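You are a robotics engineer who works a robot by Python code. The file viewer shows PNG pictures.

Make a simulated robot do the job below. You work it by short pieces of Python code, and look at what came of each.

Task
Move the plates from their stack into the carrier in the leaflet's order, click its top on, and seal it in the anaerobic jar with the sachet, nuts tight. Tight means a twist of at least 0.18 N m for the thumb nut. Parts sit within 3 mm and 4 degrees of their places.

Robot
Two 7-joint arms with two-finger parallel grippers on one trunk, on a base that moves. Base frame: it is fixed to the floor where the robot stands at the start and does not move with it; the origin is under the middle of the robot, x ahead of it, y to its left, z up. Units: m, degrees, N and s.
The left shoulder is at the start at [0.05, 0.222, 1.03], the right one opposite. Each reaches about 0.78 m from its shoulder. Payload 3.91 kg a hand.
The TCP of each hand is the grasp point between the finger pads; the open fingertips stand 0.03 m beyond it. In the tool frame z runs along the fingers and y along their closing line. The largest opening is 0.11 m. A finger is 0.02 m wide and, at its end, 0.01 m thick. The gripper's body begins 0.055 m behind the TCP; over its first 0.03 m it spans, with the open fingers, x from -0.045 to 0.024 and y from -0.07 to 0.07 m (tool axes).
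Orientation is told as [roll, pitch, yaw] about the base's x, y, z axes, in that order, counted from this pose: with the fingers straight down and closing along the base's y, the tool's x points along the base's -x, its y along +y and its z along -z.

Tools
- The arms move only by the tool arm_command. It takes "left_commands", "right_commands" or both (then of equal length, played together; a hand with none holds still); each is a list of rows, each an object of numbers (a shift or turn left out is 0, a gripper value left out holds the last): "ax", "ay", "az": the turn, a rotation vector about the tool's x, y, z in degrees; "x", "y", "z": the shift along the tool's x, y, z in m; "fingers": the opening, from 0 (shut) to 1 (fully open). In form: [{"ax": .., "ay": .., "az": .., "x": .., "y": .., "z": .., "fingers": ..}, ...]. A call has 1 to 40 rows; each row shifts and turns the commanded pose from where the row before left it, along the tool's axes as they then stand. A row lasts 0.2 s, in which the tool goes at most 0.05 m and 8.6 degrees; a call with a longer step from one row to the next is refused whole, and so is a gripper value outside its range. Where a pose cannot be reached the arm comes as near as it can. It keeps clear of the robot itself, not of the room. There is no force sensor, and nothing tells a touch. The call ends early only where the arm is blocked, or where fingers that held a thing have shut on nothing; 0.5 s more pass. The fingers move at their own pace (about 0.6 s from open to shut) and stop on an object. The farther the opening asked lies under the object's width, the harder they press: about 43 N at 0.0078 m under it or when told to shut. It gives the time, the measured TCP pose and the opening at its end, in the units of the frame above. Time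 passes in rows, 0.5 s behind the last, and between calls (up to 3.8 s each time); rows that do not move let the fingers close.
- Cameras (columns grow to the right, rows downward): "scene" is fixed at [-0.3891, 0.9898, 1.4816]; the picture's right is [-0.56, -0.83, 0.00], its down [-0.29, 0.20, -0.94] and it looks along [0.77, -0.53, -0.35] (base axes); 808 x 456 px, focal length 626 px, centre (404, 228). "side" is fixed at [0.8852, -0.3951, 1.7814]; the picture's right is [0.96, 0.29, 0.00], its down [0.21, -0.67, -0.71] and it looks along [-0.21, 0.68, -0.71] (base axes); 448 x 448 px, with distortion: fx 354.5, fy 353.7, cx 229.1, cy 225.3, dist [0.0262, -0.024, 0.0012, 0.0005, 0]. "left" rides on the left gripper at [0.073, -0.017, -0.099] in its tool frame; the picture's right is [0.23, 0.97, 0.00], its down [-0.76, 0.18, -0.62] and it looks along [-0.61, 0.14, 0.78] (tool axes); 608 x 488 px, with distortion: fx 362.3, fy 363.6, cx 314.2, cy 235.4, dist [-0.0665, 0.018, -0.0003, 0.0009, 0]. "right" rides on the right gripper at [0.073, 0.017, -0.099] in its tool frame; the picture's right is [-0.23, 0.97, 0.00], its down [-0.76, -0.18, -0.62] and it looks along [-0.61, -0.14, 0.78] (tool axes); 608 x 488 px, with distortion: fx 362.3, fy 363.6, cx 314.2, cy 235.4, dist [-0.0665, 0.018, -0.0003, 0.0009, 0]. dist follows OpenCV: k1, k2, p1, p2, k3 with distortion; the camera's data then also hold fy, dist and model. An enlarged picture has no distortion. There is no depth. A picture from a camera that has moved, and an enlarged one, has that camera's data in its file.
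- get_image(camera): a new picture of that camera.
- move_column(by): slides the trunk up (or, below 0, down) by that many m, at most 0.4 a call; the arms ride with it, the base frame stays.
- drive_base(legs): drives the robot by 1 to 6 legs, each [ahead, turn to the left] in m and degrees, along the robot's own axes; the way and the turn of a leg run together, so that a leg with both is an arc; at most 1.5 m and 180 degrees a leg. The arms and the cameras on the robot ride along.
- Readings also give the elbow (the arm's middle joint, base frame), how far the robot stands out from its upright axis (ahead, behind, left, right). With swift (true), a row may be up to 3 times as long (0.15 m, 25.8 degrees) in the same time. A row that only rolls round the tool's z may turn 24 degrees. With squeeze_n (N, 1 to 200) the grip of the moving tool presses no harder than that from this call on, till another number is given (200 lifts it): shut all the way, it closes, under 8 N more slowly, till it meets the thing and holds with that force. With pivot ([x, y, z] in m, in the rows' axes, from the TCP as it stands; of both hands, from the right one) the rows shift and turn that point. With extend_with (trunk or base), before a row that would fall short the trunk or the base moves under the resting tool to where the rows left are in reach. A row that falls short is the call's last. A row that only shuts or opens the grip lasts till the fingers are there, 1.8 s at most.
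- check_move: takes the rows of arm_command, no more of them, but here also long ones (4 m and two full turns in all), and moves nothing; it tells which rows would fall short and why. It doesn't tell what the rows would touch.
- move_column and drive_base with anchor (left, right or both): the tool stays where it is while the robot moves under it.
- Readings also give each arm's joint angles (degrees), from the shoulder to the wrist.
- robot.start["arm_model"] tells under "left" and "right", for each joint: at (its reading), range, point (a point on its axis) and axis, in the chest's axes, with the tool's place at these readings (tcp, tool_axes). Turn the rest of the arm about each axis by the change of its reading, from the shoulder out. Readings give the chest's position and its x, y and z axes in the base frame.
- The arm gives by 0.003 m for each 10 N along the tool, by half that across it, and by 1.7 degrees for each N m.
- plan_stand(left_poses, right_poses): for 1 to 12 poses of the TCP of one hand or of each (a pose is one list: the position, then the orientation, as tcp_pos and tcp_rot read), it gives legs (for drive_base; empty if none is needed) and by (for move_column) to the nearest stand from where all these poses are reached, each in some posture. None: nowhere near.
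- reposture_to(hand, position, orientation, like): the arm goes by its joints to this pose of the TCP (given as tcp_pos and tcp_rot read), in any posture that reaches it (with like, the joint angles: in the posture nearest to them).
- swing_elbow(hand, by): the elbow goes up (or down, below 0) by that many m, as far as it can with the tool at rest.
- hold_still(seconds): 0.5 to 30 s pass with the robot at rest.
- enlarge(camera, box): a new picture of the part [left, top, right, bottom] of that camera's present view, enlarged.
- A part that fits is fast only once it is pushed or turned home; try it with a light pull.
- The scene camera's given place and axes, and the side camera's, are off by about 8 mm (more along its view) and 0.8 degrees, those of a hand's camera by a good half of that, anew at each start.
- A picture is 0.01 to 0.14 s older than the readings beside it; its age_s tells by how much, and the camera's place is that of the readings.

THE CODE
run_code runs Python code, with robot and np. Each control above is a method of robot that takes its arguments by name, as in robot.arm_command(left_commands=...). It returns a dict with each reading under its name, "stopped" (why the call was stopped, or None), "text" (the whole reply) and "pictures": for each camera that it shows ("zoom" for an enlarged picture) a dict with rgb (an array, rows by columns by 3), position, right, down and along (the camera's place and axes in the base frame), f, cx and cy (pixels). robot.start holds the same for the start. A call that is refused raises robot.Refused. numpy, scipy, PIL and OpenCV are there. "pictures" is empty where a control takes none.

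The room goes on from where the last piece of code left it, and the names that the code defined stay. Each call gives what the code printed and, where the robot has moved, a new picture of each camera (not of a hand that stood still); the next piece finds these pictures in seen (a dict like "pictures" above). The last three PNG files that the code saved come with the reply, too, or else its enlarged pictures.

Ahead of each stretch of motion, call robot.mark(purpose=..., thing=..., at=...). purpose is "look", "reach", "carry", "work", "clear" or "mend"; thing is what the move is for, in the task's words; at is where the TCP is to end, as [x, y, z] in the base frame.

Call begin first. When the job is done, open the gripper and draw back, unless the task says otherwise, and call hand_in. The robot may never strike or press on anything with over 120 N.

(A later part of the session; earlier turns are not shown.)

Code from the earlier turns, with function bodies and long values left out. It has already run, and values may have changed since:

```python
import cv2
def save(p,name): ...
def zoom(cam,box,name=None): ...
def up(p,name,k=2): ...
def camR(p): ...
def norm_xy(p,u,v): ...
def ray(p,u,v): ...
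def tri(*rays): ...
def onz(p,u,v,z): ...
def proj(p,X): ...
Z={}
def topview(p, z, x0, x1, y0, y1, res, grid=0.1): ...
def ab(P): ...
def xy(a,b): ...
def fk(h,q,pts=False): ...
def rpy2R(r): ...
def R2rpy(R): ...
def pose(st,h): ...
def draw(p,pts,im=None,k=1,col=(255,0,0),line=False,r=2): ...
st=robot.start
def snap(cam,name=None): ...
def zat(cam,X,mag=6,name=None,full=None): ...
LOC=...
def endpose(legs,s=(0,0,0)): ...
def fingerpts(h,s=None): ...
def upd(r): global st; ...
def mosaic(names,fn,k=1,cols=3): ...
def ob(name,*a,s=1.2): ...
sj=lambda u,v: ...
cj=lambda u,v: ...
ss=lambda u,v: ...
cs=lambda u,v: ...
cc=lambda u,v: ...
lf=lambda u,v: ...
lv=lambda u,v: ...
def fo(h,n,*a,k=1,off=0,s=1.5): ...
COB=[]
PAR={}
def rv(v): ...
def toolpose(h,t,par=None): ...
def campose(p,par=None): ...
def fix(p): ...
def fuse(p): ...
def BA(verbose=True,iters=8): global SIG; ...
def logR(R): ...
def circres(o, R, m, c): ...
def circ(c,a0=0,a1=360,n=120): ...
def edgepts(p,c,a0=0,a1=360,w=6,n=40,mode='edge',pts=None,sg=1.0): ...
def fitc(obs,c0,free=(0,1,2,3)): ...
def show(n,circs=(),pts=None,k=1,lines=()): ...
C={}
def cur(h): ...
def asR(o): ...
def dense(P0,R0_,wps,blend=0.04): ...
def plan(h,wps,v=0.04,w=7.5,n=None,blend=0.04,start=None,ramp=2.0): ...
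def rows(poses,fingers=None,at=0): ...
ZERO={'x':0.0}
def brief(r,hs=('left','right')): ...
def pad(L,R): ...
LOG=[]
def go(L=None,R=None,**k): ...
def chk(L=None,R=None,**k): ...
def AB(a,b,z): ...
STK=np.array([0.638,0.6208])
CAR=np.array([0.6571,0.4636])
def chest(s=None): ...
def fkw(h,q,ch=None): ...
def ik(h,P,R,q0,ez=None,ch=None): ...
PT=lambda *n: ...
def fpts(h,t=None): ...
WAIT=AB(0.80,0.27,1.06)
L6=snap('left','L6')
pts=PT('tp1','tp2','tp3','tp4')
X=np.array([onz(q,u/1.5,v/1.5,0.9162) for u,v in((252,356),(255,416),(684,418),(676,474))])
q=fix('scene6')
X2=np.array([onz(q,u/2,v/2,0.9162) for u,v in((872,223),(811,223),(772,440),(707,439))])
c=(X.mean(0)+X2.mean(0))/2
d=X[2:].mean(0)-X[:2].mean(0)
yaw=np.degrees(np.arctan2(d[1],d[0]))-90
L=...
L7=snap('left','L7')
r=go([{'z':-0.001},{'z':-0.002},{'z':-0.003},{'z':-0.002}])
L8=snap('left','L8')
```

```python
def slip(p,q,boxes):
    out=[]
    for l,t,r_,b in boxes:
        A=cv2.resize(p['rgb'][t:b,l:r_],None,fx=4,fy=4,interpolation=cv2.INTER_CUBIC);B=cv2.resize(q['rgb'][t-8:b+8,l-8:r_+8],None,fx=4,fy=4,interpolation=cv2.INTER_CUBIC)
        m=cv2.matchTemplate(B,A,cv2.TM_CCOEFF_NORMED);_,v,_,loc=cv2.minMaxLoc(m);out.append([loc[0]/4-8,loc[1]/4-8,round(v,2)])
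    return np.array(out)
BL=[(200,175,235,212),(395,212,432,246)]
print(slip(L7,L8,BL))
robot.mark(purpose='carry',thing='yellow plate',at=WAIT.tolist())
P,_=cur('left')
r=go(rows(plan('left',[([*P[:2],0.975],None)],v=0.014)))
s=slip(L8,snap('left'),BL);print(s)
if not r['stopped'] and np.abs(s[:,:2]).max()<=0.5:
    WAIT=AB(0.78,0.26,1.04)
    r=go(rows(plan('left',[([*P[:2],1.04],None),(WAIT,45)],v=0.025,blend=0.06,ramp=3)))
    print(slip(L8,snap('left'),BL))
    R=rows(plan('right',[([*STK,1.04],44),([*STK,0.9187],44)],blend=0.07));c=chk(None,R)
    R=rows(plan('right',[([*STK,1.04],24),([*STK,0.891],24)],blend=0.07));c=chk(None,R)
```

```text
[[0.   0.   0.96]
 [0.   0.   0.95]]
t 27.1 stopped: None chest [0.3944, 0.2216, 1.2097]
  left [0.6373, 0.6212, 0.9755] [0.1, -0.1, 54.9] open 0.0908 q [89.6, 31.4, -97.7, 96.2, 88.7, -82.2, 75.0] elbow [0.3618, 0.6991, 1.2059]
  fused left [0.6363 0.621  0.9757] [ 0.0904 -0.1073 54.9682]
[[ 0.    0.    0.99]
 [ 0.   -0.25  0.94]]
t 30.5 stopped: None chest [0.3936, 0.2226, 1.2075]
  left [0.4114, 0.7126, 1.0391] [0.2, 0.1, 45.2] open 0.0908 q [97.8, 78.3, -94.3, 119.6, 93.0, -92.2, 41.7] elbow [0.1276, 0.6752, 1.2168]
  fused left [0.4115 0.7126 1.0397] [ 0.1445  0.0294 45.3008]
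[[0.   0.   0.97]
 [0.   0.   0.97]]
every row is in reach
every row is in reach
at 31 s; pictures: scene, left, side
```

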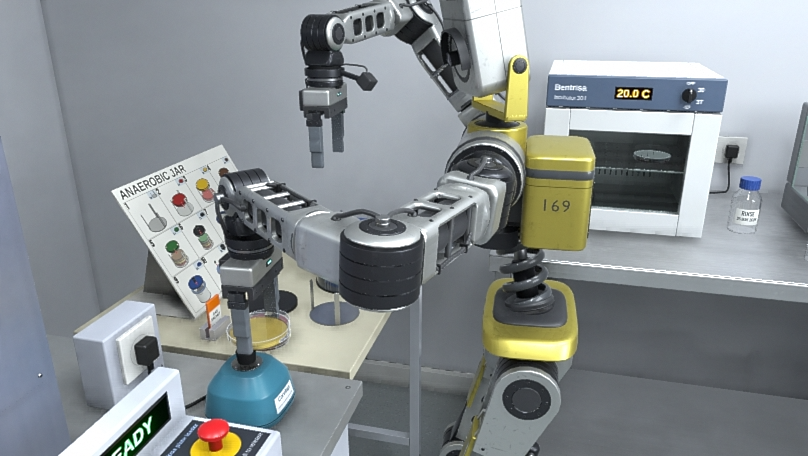

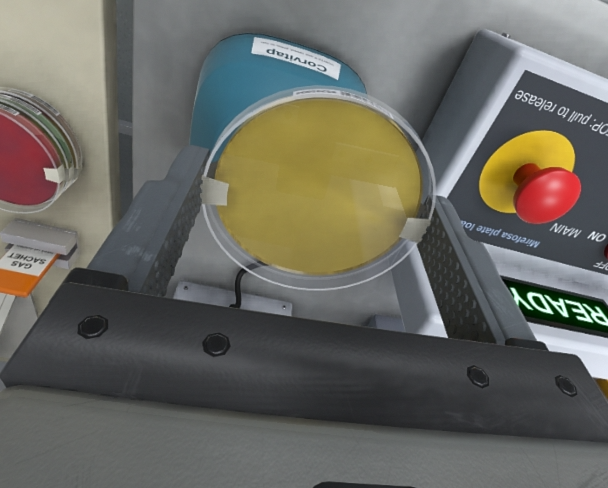

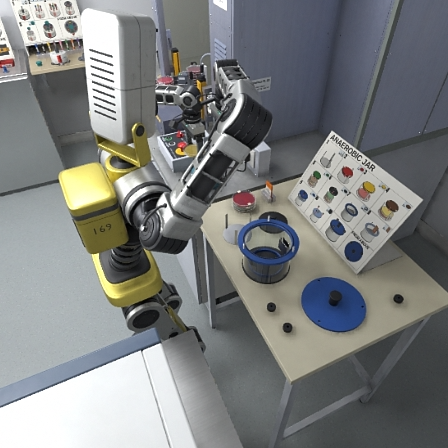

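```python
robot.mark(purpose='reach',thing='red plate',at=[*STK,0.919])
r=go(None,rows(plan('right',[([*STK,1.04],44),([*STK,0.95],44)],blend=0.07)),squeeze_n=30)
R9=snap('right','R9');zat('right',[*STK,0.90],2.2,'R9_stack',R9);zat('side',[*STK,0.925],6,'side9');zat('left',[*STK,0.92],3,'L9_stack')
red=np.r_[STK,0.9022,0.0451]
mosaic([show('R9_stack',[red],np.r_[fpts('right'),PT('ho1','ho2')],1.5),show('L9_stack',[red],np.r_[fpts('right'),PT('ho1','ho2')],1.5)],'a.png')
```

```text
t 33.1 stopped: None chest [0.3939, 0.221, 1.207]
  right [0.6374, 0.6213, 0.9516] [-0.3, -0.1, 43.8] open 0.1097 q [98.1, -14.1, -118.2, 59.8, 113.2, -68.9, 68.6] elbow [0.723, 0.3615, 1.2385]
  fused right [0.6379 0.6216 0.9508] [-0.228  -0.0662 43.7609]
at 33 s; pictures: scene, right, side, a.png
```

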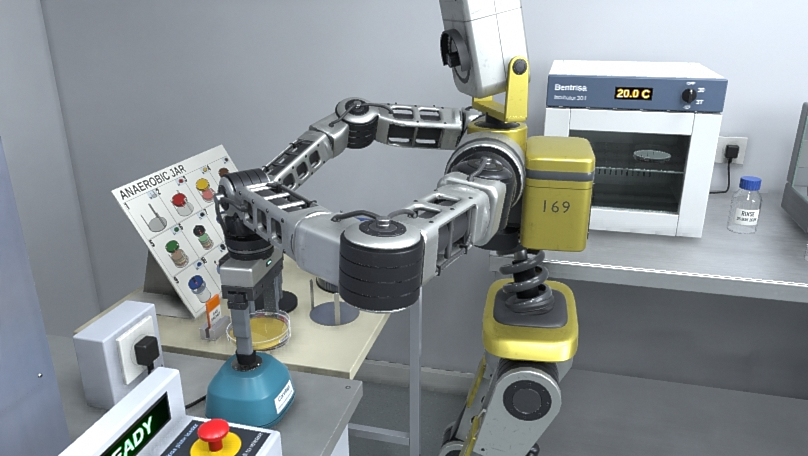

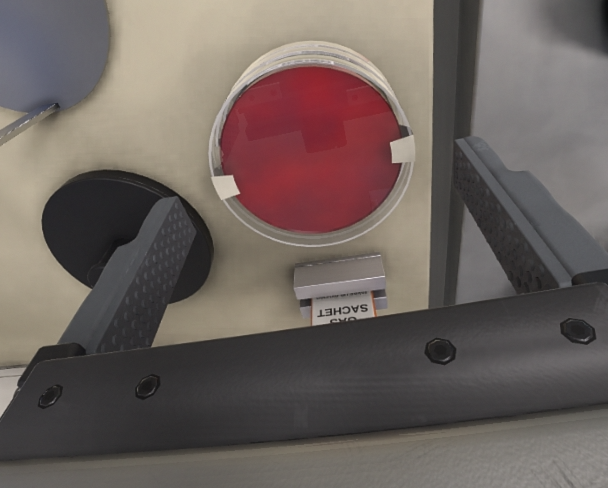

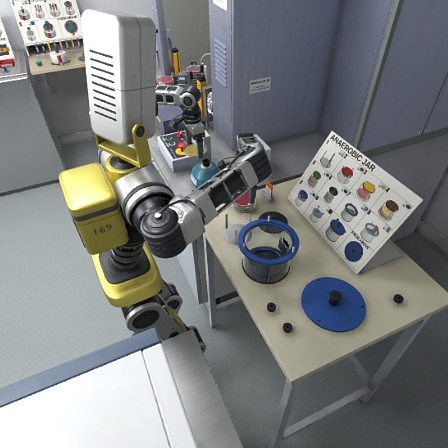

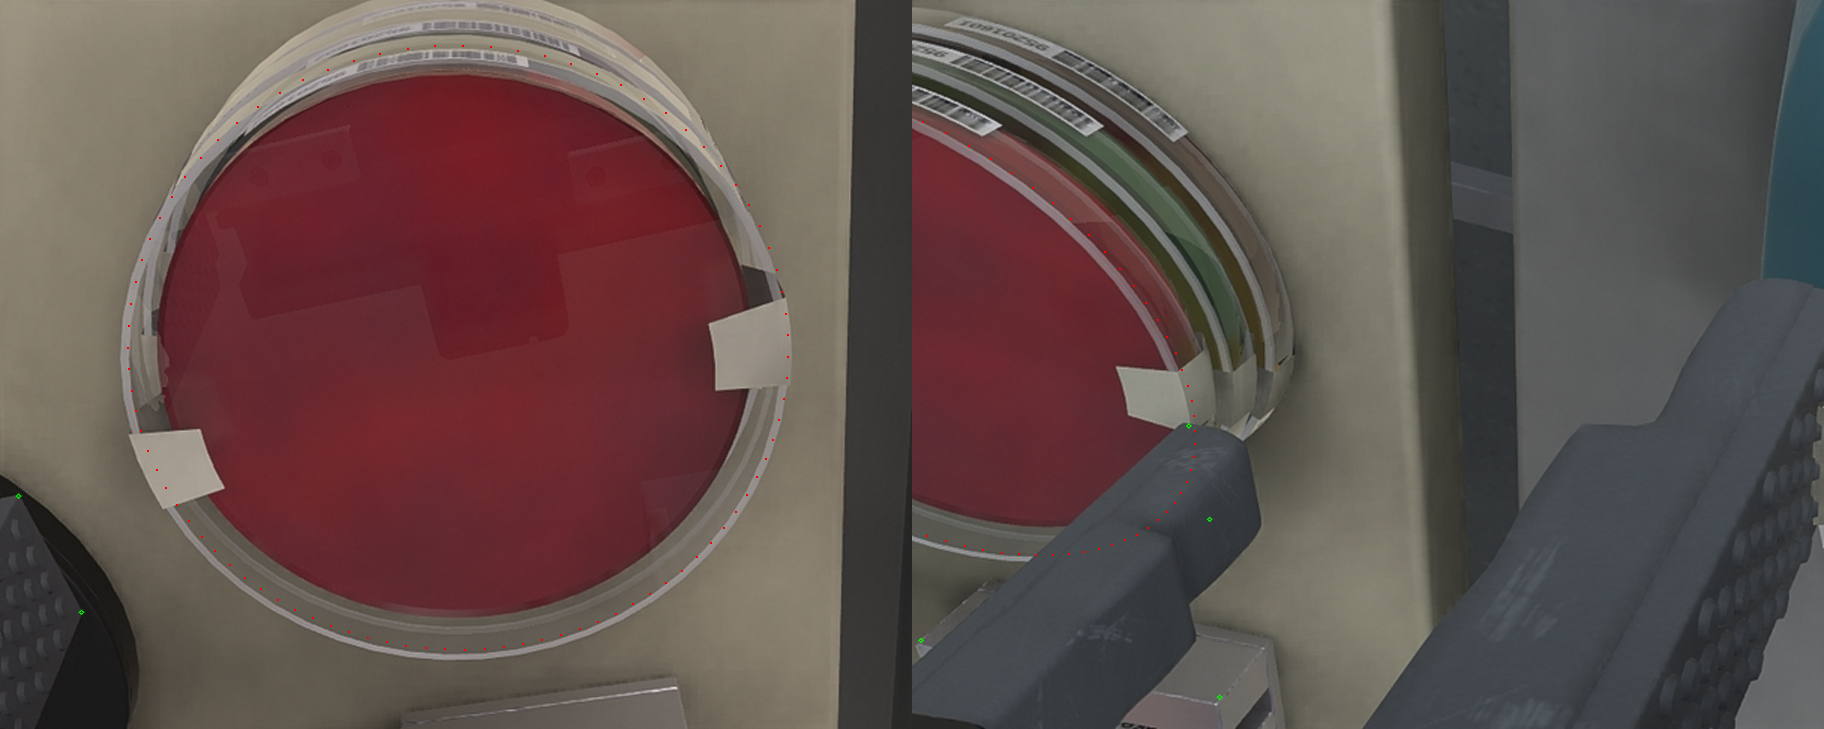

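```python
zat('right',[0.716,0.69,0.885],4,'R9_sach',R9)
pts=np.r_[fpts('right'),PT('ho1','ho2')]
mosaic([show('R9_sach',[],pts,1.5),show('side9',[red],pts,2)],'a.png')
```

```text
at 33 s; pictures: a.png
```

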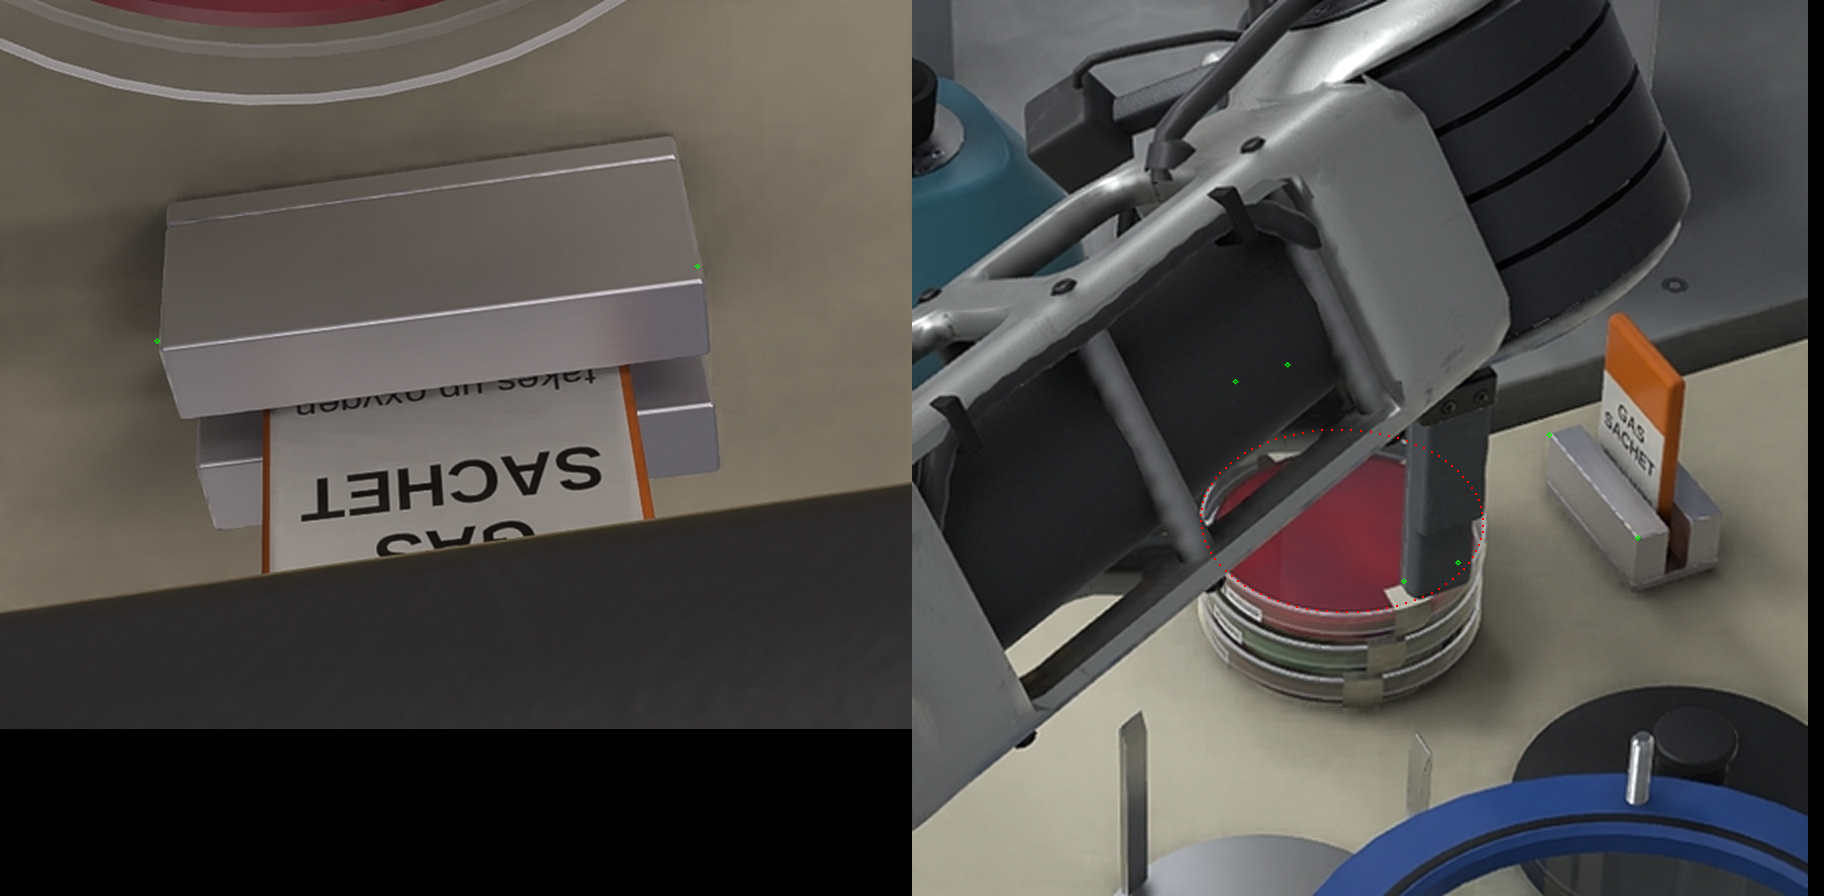

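```python
k=1.5
ob('ho1',('R9_sach',162/k,349/k),('L9_stack',(919-912)/k,647/k),s=2.5);ob('ho2',('R9_sach',701/k,281/k),('L9_stack',(1218-912)/k,704/k),s=2.5)
ob('rp1',('R9_stack',708/k,324/k),('L9_stack',(1116-912)/k,367/k));ob('rp2',('R9_stack',716/k,390/k),('L9_stack',(1129-912)/k,414/k))
BA(False);print(PT('rp1','rp2'),PAR['fing'],cur('right')[0],PAR[('C','right')])
TW=np.linalg.norm(PT('tp1','tp2').mean(0)-PT('tp3','tp4').mean(0));print(TW,PT('tp1','tp2','tp3','tp4').mean(0))
def tapes(n,uv,z,k=1.5):
    q=fix(n);X=np.array([onz(q,u/k,v/k,z) for u,v in uv]);d=X[2:].mean(0)-X[:2].mean(0)
    o=q['position'];c2=o+(X.mean(0)-o)*TW/np.linalg.norm(d)
    return X.mean(0),c2,np.degrees(np.arctan2(d[1],d[0]))-90
c,c2,yaw=tapes('R9_stack',[(200,429),(224,489),(708,324),(716,390)],0.9022);print(c,c2,yaw)
c=(c+c2)/2;assert abs(c[2]-0.9022)<0.0015
r=go(None,rows(plan('right',[([*c[:2],c[2]+0.0167],yaw)],v=0.02))+[ZERO,{'fingers':0.0}],squeeze_n=30)
R10=snap('right','R10');zat('right',[*STK,0.90],1.8,'R10_stack',R10);zat('left',[*STK,0.91],3,'L10_stack')
im=[show('R10_stack',[np.r_[c,0.0451]],fpts('right'),1.5),show('L10_stack',[],fpts('right'),1.5)]
robot.mark(purpose='carry',thing='red plate',at=[*CAR,0.894])
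r=go(None,[{'z':-0.0015},{'z':-0.0035},{'z':-0.003}])
BR=[(195,210,235,250),(392,168,432,208)]
R11=snap('right','R11');print(slip(R10,R11,BR))
mosaic(im,'a.png')
```

```text
chi2 134.1 dof 207 bad [(('ho2', 'scene0_sach'), np.float64(3.1))]
[[0.6106 0.6424 0.9032]
 [0.6175 0.6493 0.9032]] [0.0096 0.0009 0.029 ] [0.6376 0.6212 0.9504] [ 0.0021 -0.0004  0.0017 -0.0031  0.0005 -0.0088]
0.07168698820886528 [0.6384 0.621  0.9164]
[0.6392 0.6206 0.9022] [0.6395 0.6208 0.9015] 44.01860479649585
t 35.3 stopped: None chest [0.3936, 0.2229, 1.2082]
  right [0.6403, 0.621, 0.9193] [0.4, 0.0, 44.2] open 0.0909 q [92.2, -13.7, -116.9, 57.7, 107.6, -67.9, 68.1] elbow [0.7285, 0.3637, 1.2096]
  fused right [0.6402 0.621  0.9185] [ 0.3692  0.0199 44.2141]
t 36.2 stopped: None chest [0.3936, 0.2229, 1.2082]
  right [0.6399, 0.6195, 0.9261] [0.4, 0.0, 44.2] open 0.0909 q [93.1, -13.2, -116.3, 58.8, 107.7, -68.5, 68.6] elbow [0.7243, 0.3627, 1.2162]
  fused right [0.6399 0.6198 0.9261] [ 0.3252  0.0397 44.2479]
[[0.   0.   1.  ]
 [0.   0.   0.99]]
at 36 s; pictures: scene, right, side, a.png
```

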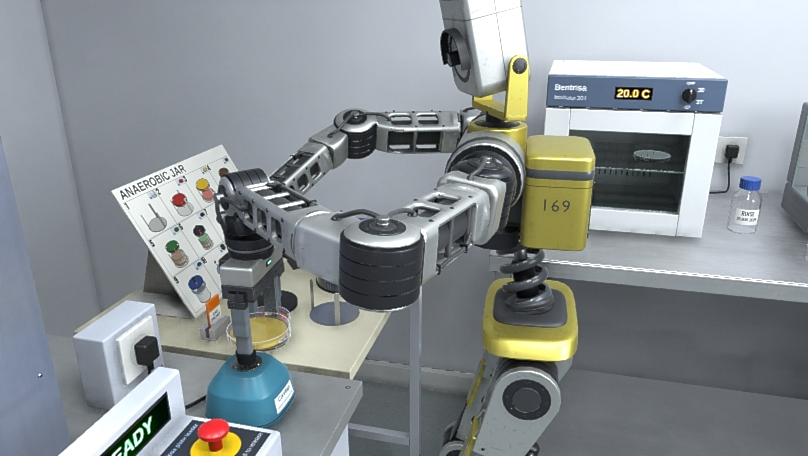

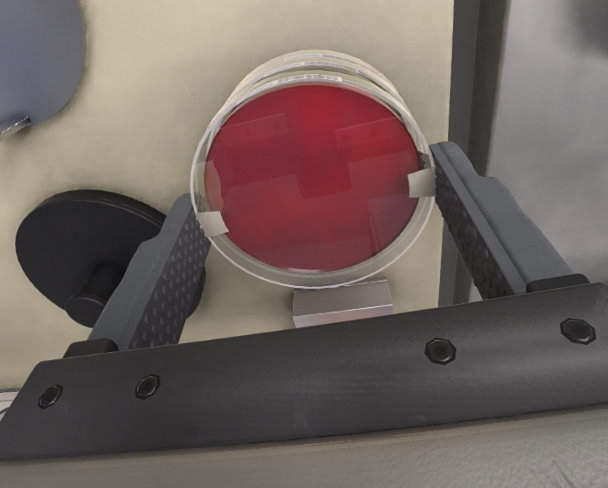

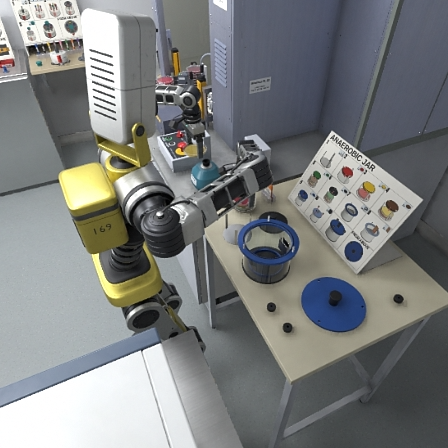

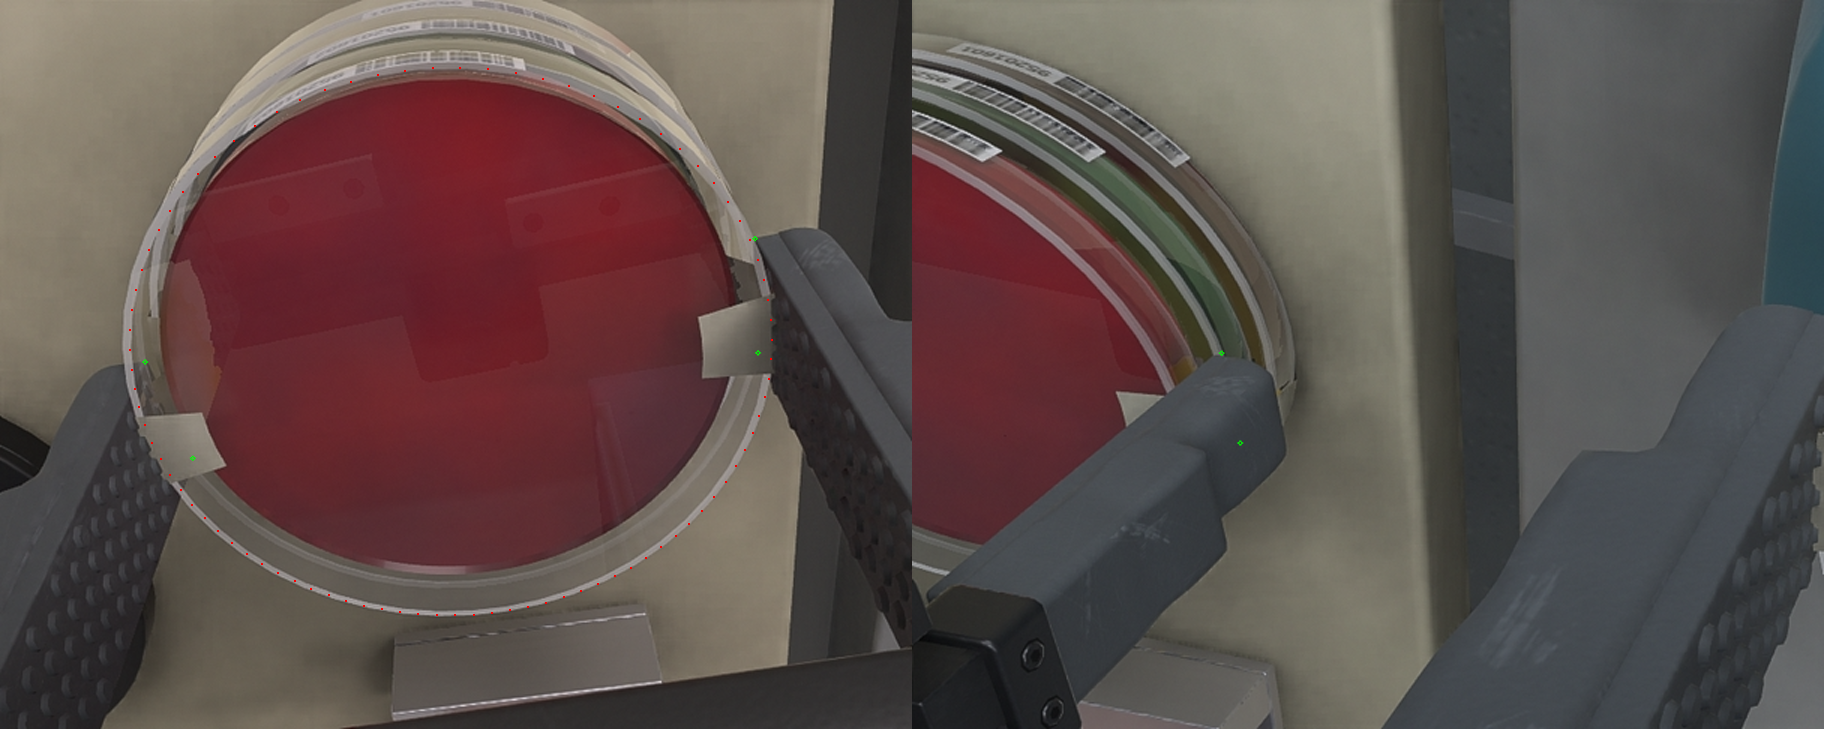

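```python
P,_=cur('right');YC=-20.5
CAR=PT('post1','post2','post3').mean(0)[:2];print(CAR,PT('post1','post2','post3'))
wps=[([*P[:2],0.995],None),([*CAR,0.995],YC),([*CAR,0.971],YC)]
c=chk(None,rows(plan('right',wps+[([*CAR,0.893],YC)],v=0.025)))
if 'short' not in c['text']:
    r=go(None,rows(plan('right',wps,v=0.025,blend=0.04)))
    R12=snap('right','R12');print(slip(R10,R12,BR))
    zat('right',[*CAR,0.935],1.45,'R12_car',R12);zat('scene',[*CAR,0.915],5,'scene12');zat('side',[*CAR,0.915],6,'side12')
    pts=PT('post1','post2','post3')
    mosaic([show('R12_car',[C['car']],pts,2)],'a.png');mosaic([show('scene12',[],pts),show('side12',[],pts,2)],'b.png')
```

```text
[0.6574 0.4636] [[0.6108 0.4809 0.9322]
 [0.6654 0.4144 0.9325]
 [0.6958 0.4954 0.9329]]
every row is in reach
t 39.7 stopped: None chest [0.3936, 0.2217, 1.2069]
  right [0.6573, 0.4632, 0.9721] [-0.2, -0.1, -20.4] open 0.0909 q [115.5, 8.5, -125.3, 108.8, 108.0, -54.6, 151.7] elbow [0.7989, 0.2737, 1.3304]
  fused right [0.6576 0.4642 0.9717] [ -0.1365  -0.1237 -20.3961]
[[0.   0.   0.91]
 [0.25 0.   0.93]]
at 40 s; pictures: scene, right, side, a.png, b.png
```

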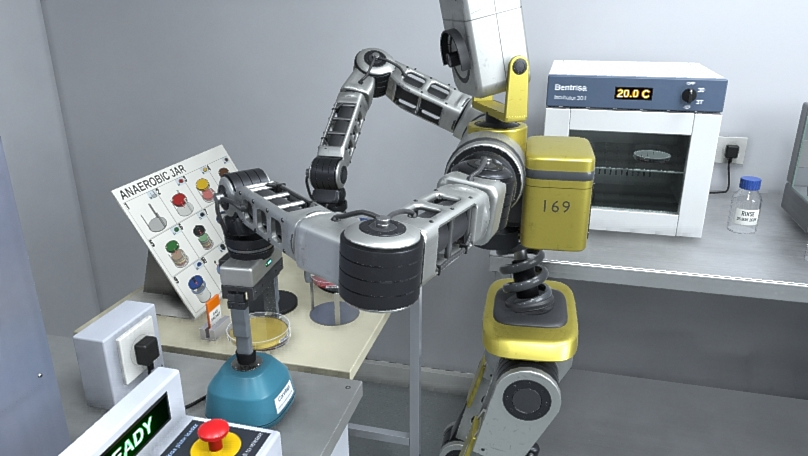

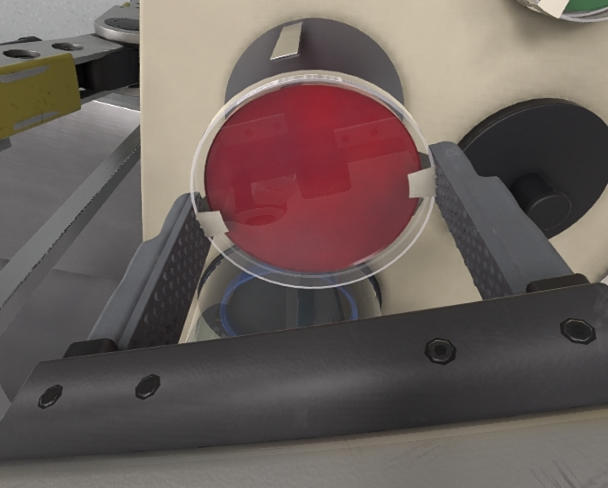

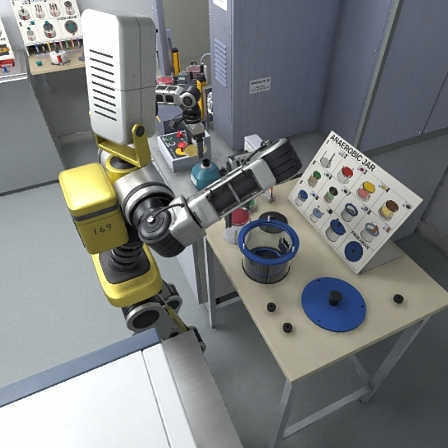

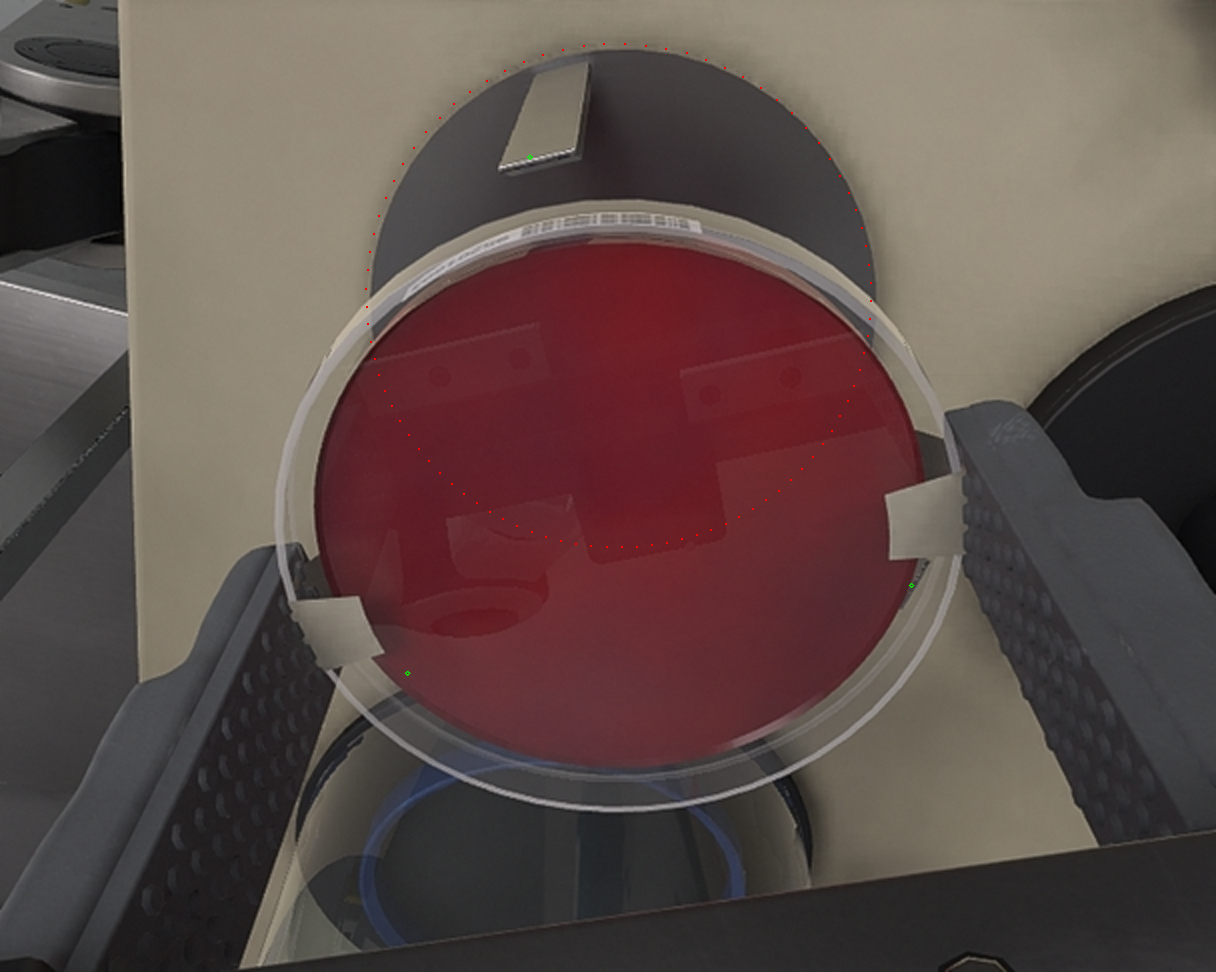

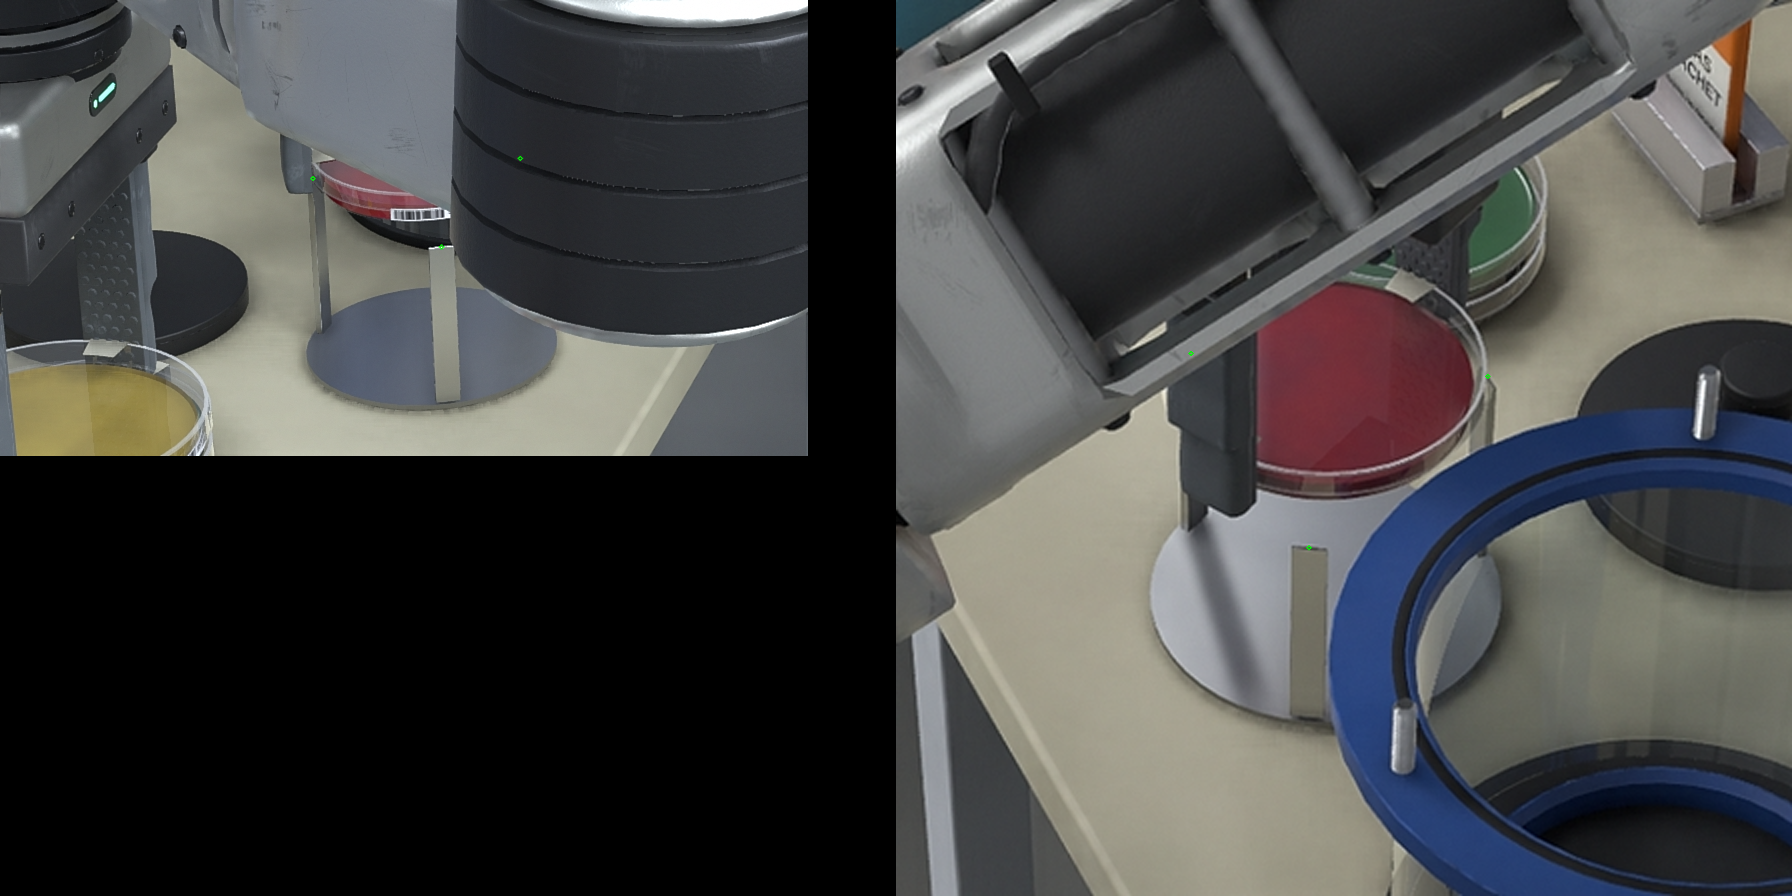

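```python
def far(n,c,half=80):
    o=fix(n)['position'];a=np.degrees(np.arctan2(c[1]-o[1],c[0]-o[0]));return a-half,a+half
def addc(nm,n,arcs=None,w=5,mode='edge',s=2.0,npt=16,thr=1.2):
    k=('O',nm)
    if k not in PAR: PAR[k]=np.array(C[nm],float)
    c=PAR[k];arcs=arcs or [far(n,c)]
    uv=[edgepts(n,c,a,b,w,npt,mode) for a,b in arcs];uv=np.vstack([u for u in uv if len(u)])
    c2,e=fitc([(n,uv)],c,(0,1));q=fix(n)
    res=circres(q['position'],camR(q),np.array([list(norm_xy(q,*x))+[1] for x in uv]),c2)*q['f'];uv=uv[np.abs(res)<thr]
    COB[:]=[x for x in COB if not(x[0]==nm and x[1]==n)];COB.append((nm,n,uv,s));print(nm,n,len(uv),'/',len(res),e,np.round((c2-c)[:2]*1000,2))
    im=Z[n]['rgb'].copy()
    for u,v in uv: cv2.circle(im,(int(u),int(v)),2,(255,0,0),1)
    return im
ims=[addc('car','R2_car',[(50,150),(170,265),(295,388)],npt=8),addc('car','R12_car',[(80,145),(172,235)],npt=10),addc('car','scene0_car'),addc('car','side0_car',[(80,150),(170,190)],npt=8),addc('car','l2'),
 addc('top','R2_top',[(-70,130)]),addc('top','scene0_top'),addc('top','side0_top',[(20,160)]),
 addc('oring','R2_jar',[(0,350)],mode='dark',npt=24),addc('oring','side0_jar',[(0,350)],mode='dark',npt=24),addc('oring','scene0_jar',[(0,350)],mode='dark',npt=24)]
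ob('post1',('R12_car',538/2,160/2),s=1.5)
BA(False)
for k in PAR:
    if k[0] in 'OC':print(k,PAR[k])
print(cur('right')[0])
def intool(h,X,t=None):
    P,R=toolpose(h,t or st['t']);return (np.asarray(X)-P)@R
c,c2,yaw=tapes('R12_car',[(359,596),(385,653),(885,494),(890,560)],0.9717-0.0167,k=2);print(c,c2,yaw,intool('right',c),intool('right',c2))
uv=edgepts('R12_car',np.r_[c2,0.0451],-95,55,5,30,'bright');uv2=edgepts('R12_car',np.r_[c2,0.0451],85,240,5,30,'bright');cc_,e=fitc([('R12_car',np.r_[uv,uv2])],np.r_[c2,0.0451],(0,1,3));print(cc_,e,intool('right',cc_[:3]))
mosaic(ims,'a.png',k=0.6,cols=4)
```

```text
car R2_car 17 / 24 0.66 [0.33 0.05]
car R12_car 19 / 20 0.16 [1.17 0.37]
car scene0_car 13 / 14 0.13 [ 1.49 -0.6 ]
car side0_car 16 / 16 0.08 [-0.22  0.8 ]
car l2 13 / 15 0.28 [0.71 0.32]
top R2_top 16 / 16 0.1 [0.65 0.22]
top scene0_top 14 / 16 0.24 [ 2.89 -1.06]
top side0_top 16 / 16 0.07 [-0.29  1.59]
oring R2_jar 18 / 24 0.41 [0.52 0.5 ]
oring side0_jar 19 / 24 0.52 [0.4  0.34]
oring scene0_jar 22 / 24 0.27 [ 1.42 -0.66]
chi2 153.0 dof 386 bad [(('ho2', 'scene0_sach'), np.float64(3.3))]
('C', 'scene') [ 0.0025 -0.0006 -0.0015  0.0024 -0.0037  0.0062]
('C', 'side') [-0.0001  0.007  -0.0043  0.0031  0.003  -0.006 ]
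('C', 'left') [ 0.0066 -0.0039 -0.0027 -0.0068 -0.0062 -0.0017]
('C', 'right') [ 0.0023 -0.0005  0.0016 -0.0034  0.     -0.0092]
('O', 'car') [0.6577 0.4636 0.8634 0.0518]
('O', 'top') [0.767  0.556  0.8709 0.0542]
('O', 'oring') [0.7853 0.3564 0.9822 0.076 ]
[0.6572 0.4639 0.9717]
[0.656  0.4642 0.955 ] [0.6562 0.4641 0.9547] -20.25851895329231 [ 0.0012 -0.      0.0167] [ 0.001  -0.0001  0.017 ]
[0.6561 0.464  0.9547 0.0453] 0.31 [ 0.0011 -0.0002  0.017 ]
at 40 s; pictures: a.png
```

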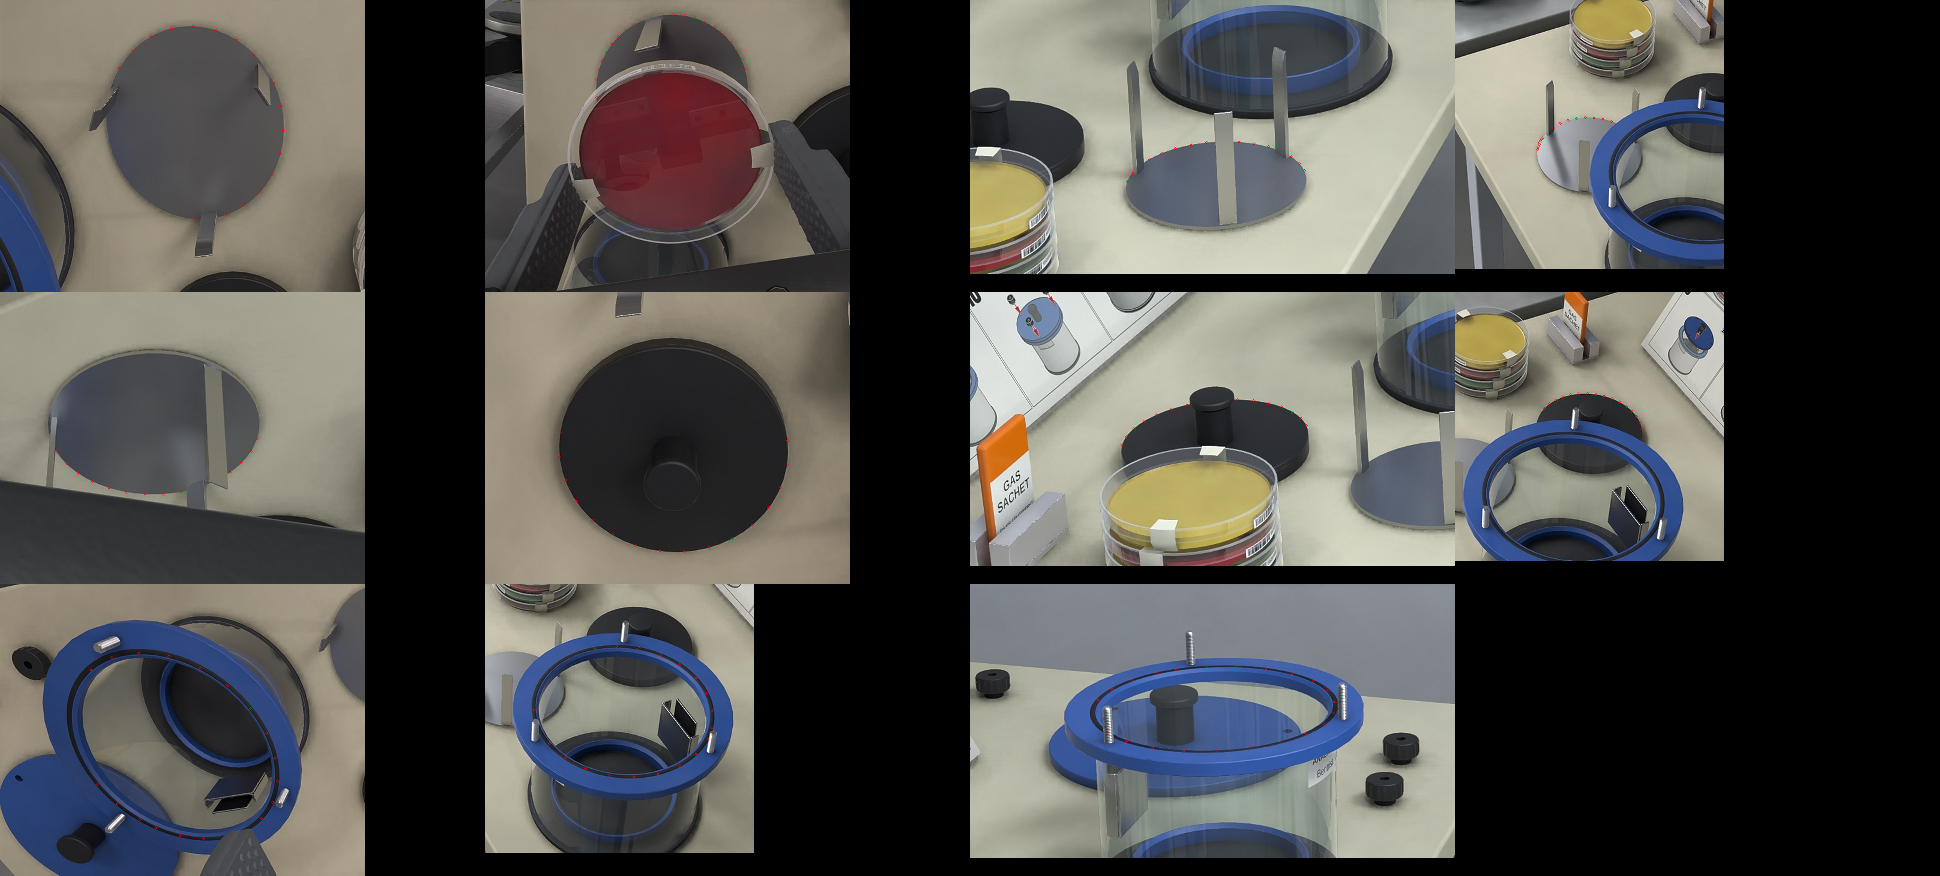

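```python
CAR=PAR[('O','car')][:2].copy();P,Rm=cur('right');off=Rm@np.array([0.0011,-0.0001,0.017])
T=np.r_[CAR,0.8634+0.0141+0.0003]-off;print(T)
robot.mark(purpose='carry',thing='red plate',at=T.tolist())
r=go(None,rows(plan('right',[([*T[:2],0.967],None),(T,None)],v=0.012,blend=0.003)))
R13=snap('right','R13');print(slip(R10,R13,BR))
zat('right',[*CAR,0.88],1.45,'R13_car',R13);zat('scene',[*CAR,0.89],6,'scene13')
pts=PT('post1','post2','post3')
mosaic([show('R13_car',[PAR[('O','car')]],pts,1.5),show('scene13',[PAR[('O','car')]],pts)],'a.png')
```

```text
[0.6588 0.4634 0.8948]
t 41.9 stopped: None chest [0.3931, 0.2225, 1.207]
  right [0.66, 0.4636, 0.8951] [-0.2, -0.1, -20.4] open 0.0909 q [106.3, 4.1, -132.4, 104.2, 99.2, -47.1, 155.4] elbow [0.7948, 0.2988, 1.2806]
  fused right [0.6595 0.4638 0.8947] [ -0.1983  -0.1299 -20.3943]
[[0.   0.   0.94]
 [0.25 0.   0.84]]
at 42 s; pictures: scene, right, side, a.png
```

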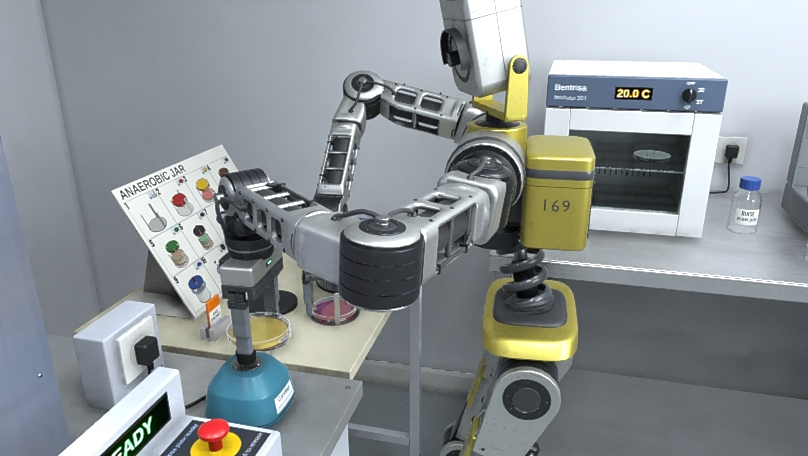

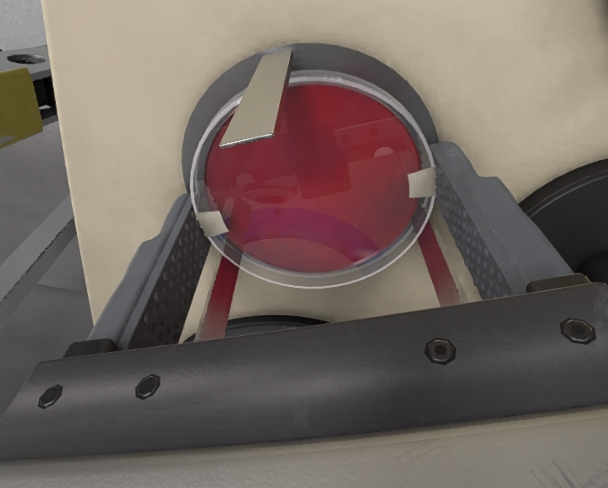

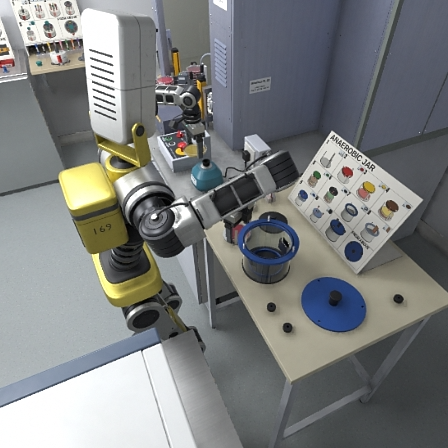

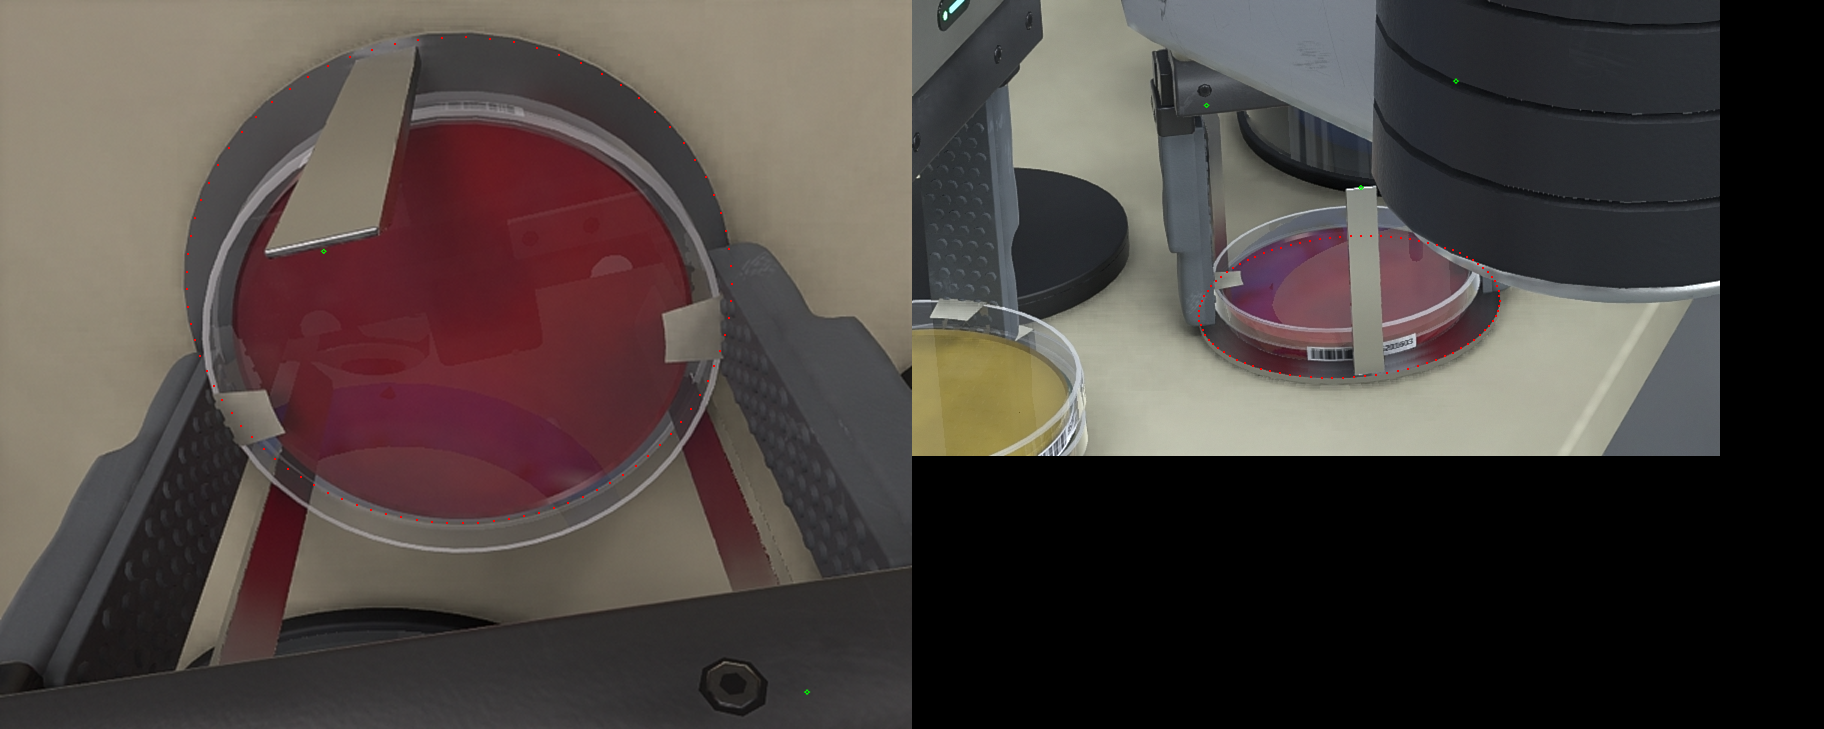

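```python
RW=AB(0.83,-0.33,1.10);P,_=cur('right')
robot.mark(purpose='clear',thing='red plate',at=RW.tolist())
R=[{'z':0.0004},{'fingers':0.96}]+rows(plan('right',[([*P[:2],1.09],None),(RW,24)],v=0.035,blend=0.05,ramp=3),fingers=1,at=6)
c=chk(None,R)
if 'short' not in c['text']:
    r=go(None,R)
    zat('scene',[*CAR,0.89],6,'scene14');R14=snap('right','R14')
    robot.mark(purpose='carry',thing='yellow plate',at=[*CAR,0.908])
    _,c2,yaw=tapes('L8_stack',[(238,328),(233,386),(705,419),(686,469)],0.925);offY=intool('left',c2,Z['L8_stack']['t']);print(offY,yaw)
    T=np.r_[CAR,0]-rpy2R([0,0,YC])@offY
    wps=[([*T[:2],1.035],YC),([*T[:2],0.970],YC)]
    c=chk(rows(plan('left',wps+[([*T[:2],0.907],YC)],v=0.03)))
    if 'short' not in c['text'] and not r['stopped']:
        r=go(rows(plan('left',wps,v=0.03,blend=0.05,ramp=3)))
        L15=snap('left','L15');print(slip(L8,L15,BL))
        zat('left',[*CAR,0.935],1.45,'L15_car',L15);zat('scene',[*CAR,0.915],5,'scene15');zat('side',[*CAR,0.915],6,'side15')
        mosaic([show('L15_car',[PAR[('O','car')]],pts,2)],'a.png');mosaic([show('scene15',[PAR[('O','car')]],pts),show('side15',[np.r_[CAR,0.8775,0.0453]],pts,2)],'b.png')
```

```text
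every row is in reach
t 45.9 stopped: None chest [0.3932, 0.2223, 1.2068]
  right [0.8381, 0.3046, 1.0985] [0.3, 0.1, 24.0] open 0.1097 q [129.9, 60.1, -120.7, 118.3, 109.0, -85.4, 73.1] elbow [0.8552, 0.0138, 1.3022]
  fused right [0.8382 0.3051 1.0988] [ 0.2446  0.1175 23.9472]
[-0.0013  0.0001  0.0164] 54.86749396059781
every row is in reach
t 49.8 stopped: None chest [0.3932, 0.2225, 1.2075]
  left [0.6544, 0.4637, 0.9731] [-0.3, -0.6, -20.7] open 0.0908 q [89.2, 13.9, -98.0, 105.5, 87.0, -81.8, 26.3] elbow [0.4438, 0.6578, 1.2029]
  fused left [0.6545 0.4635 0.9725] [ -0.2898  -0.4752 -20.6693]
[[ 0.    0.    0.9 ]
 [ 0.5  -0.25  0.81]]
at 50 s; pictures: scene, right, left, side, a.png, b.png
```

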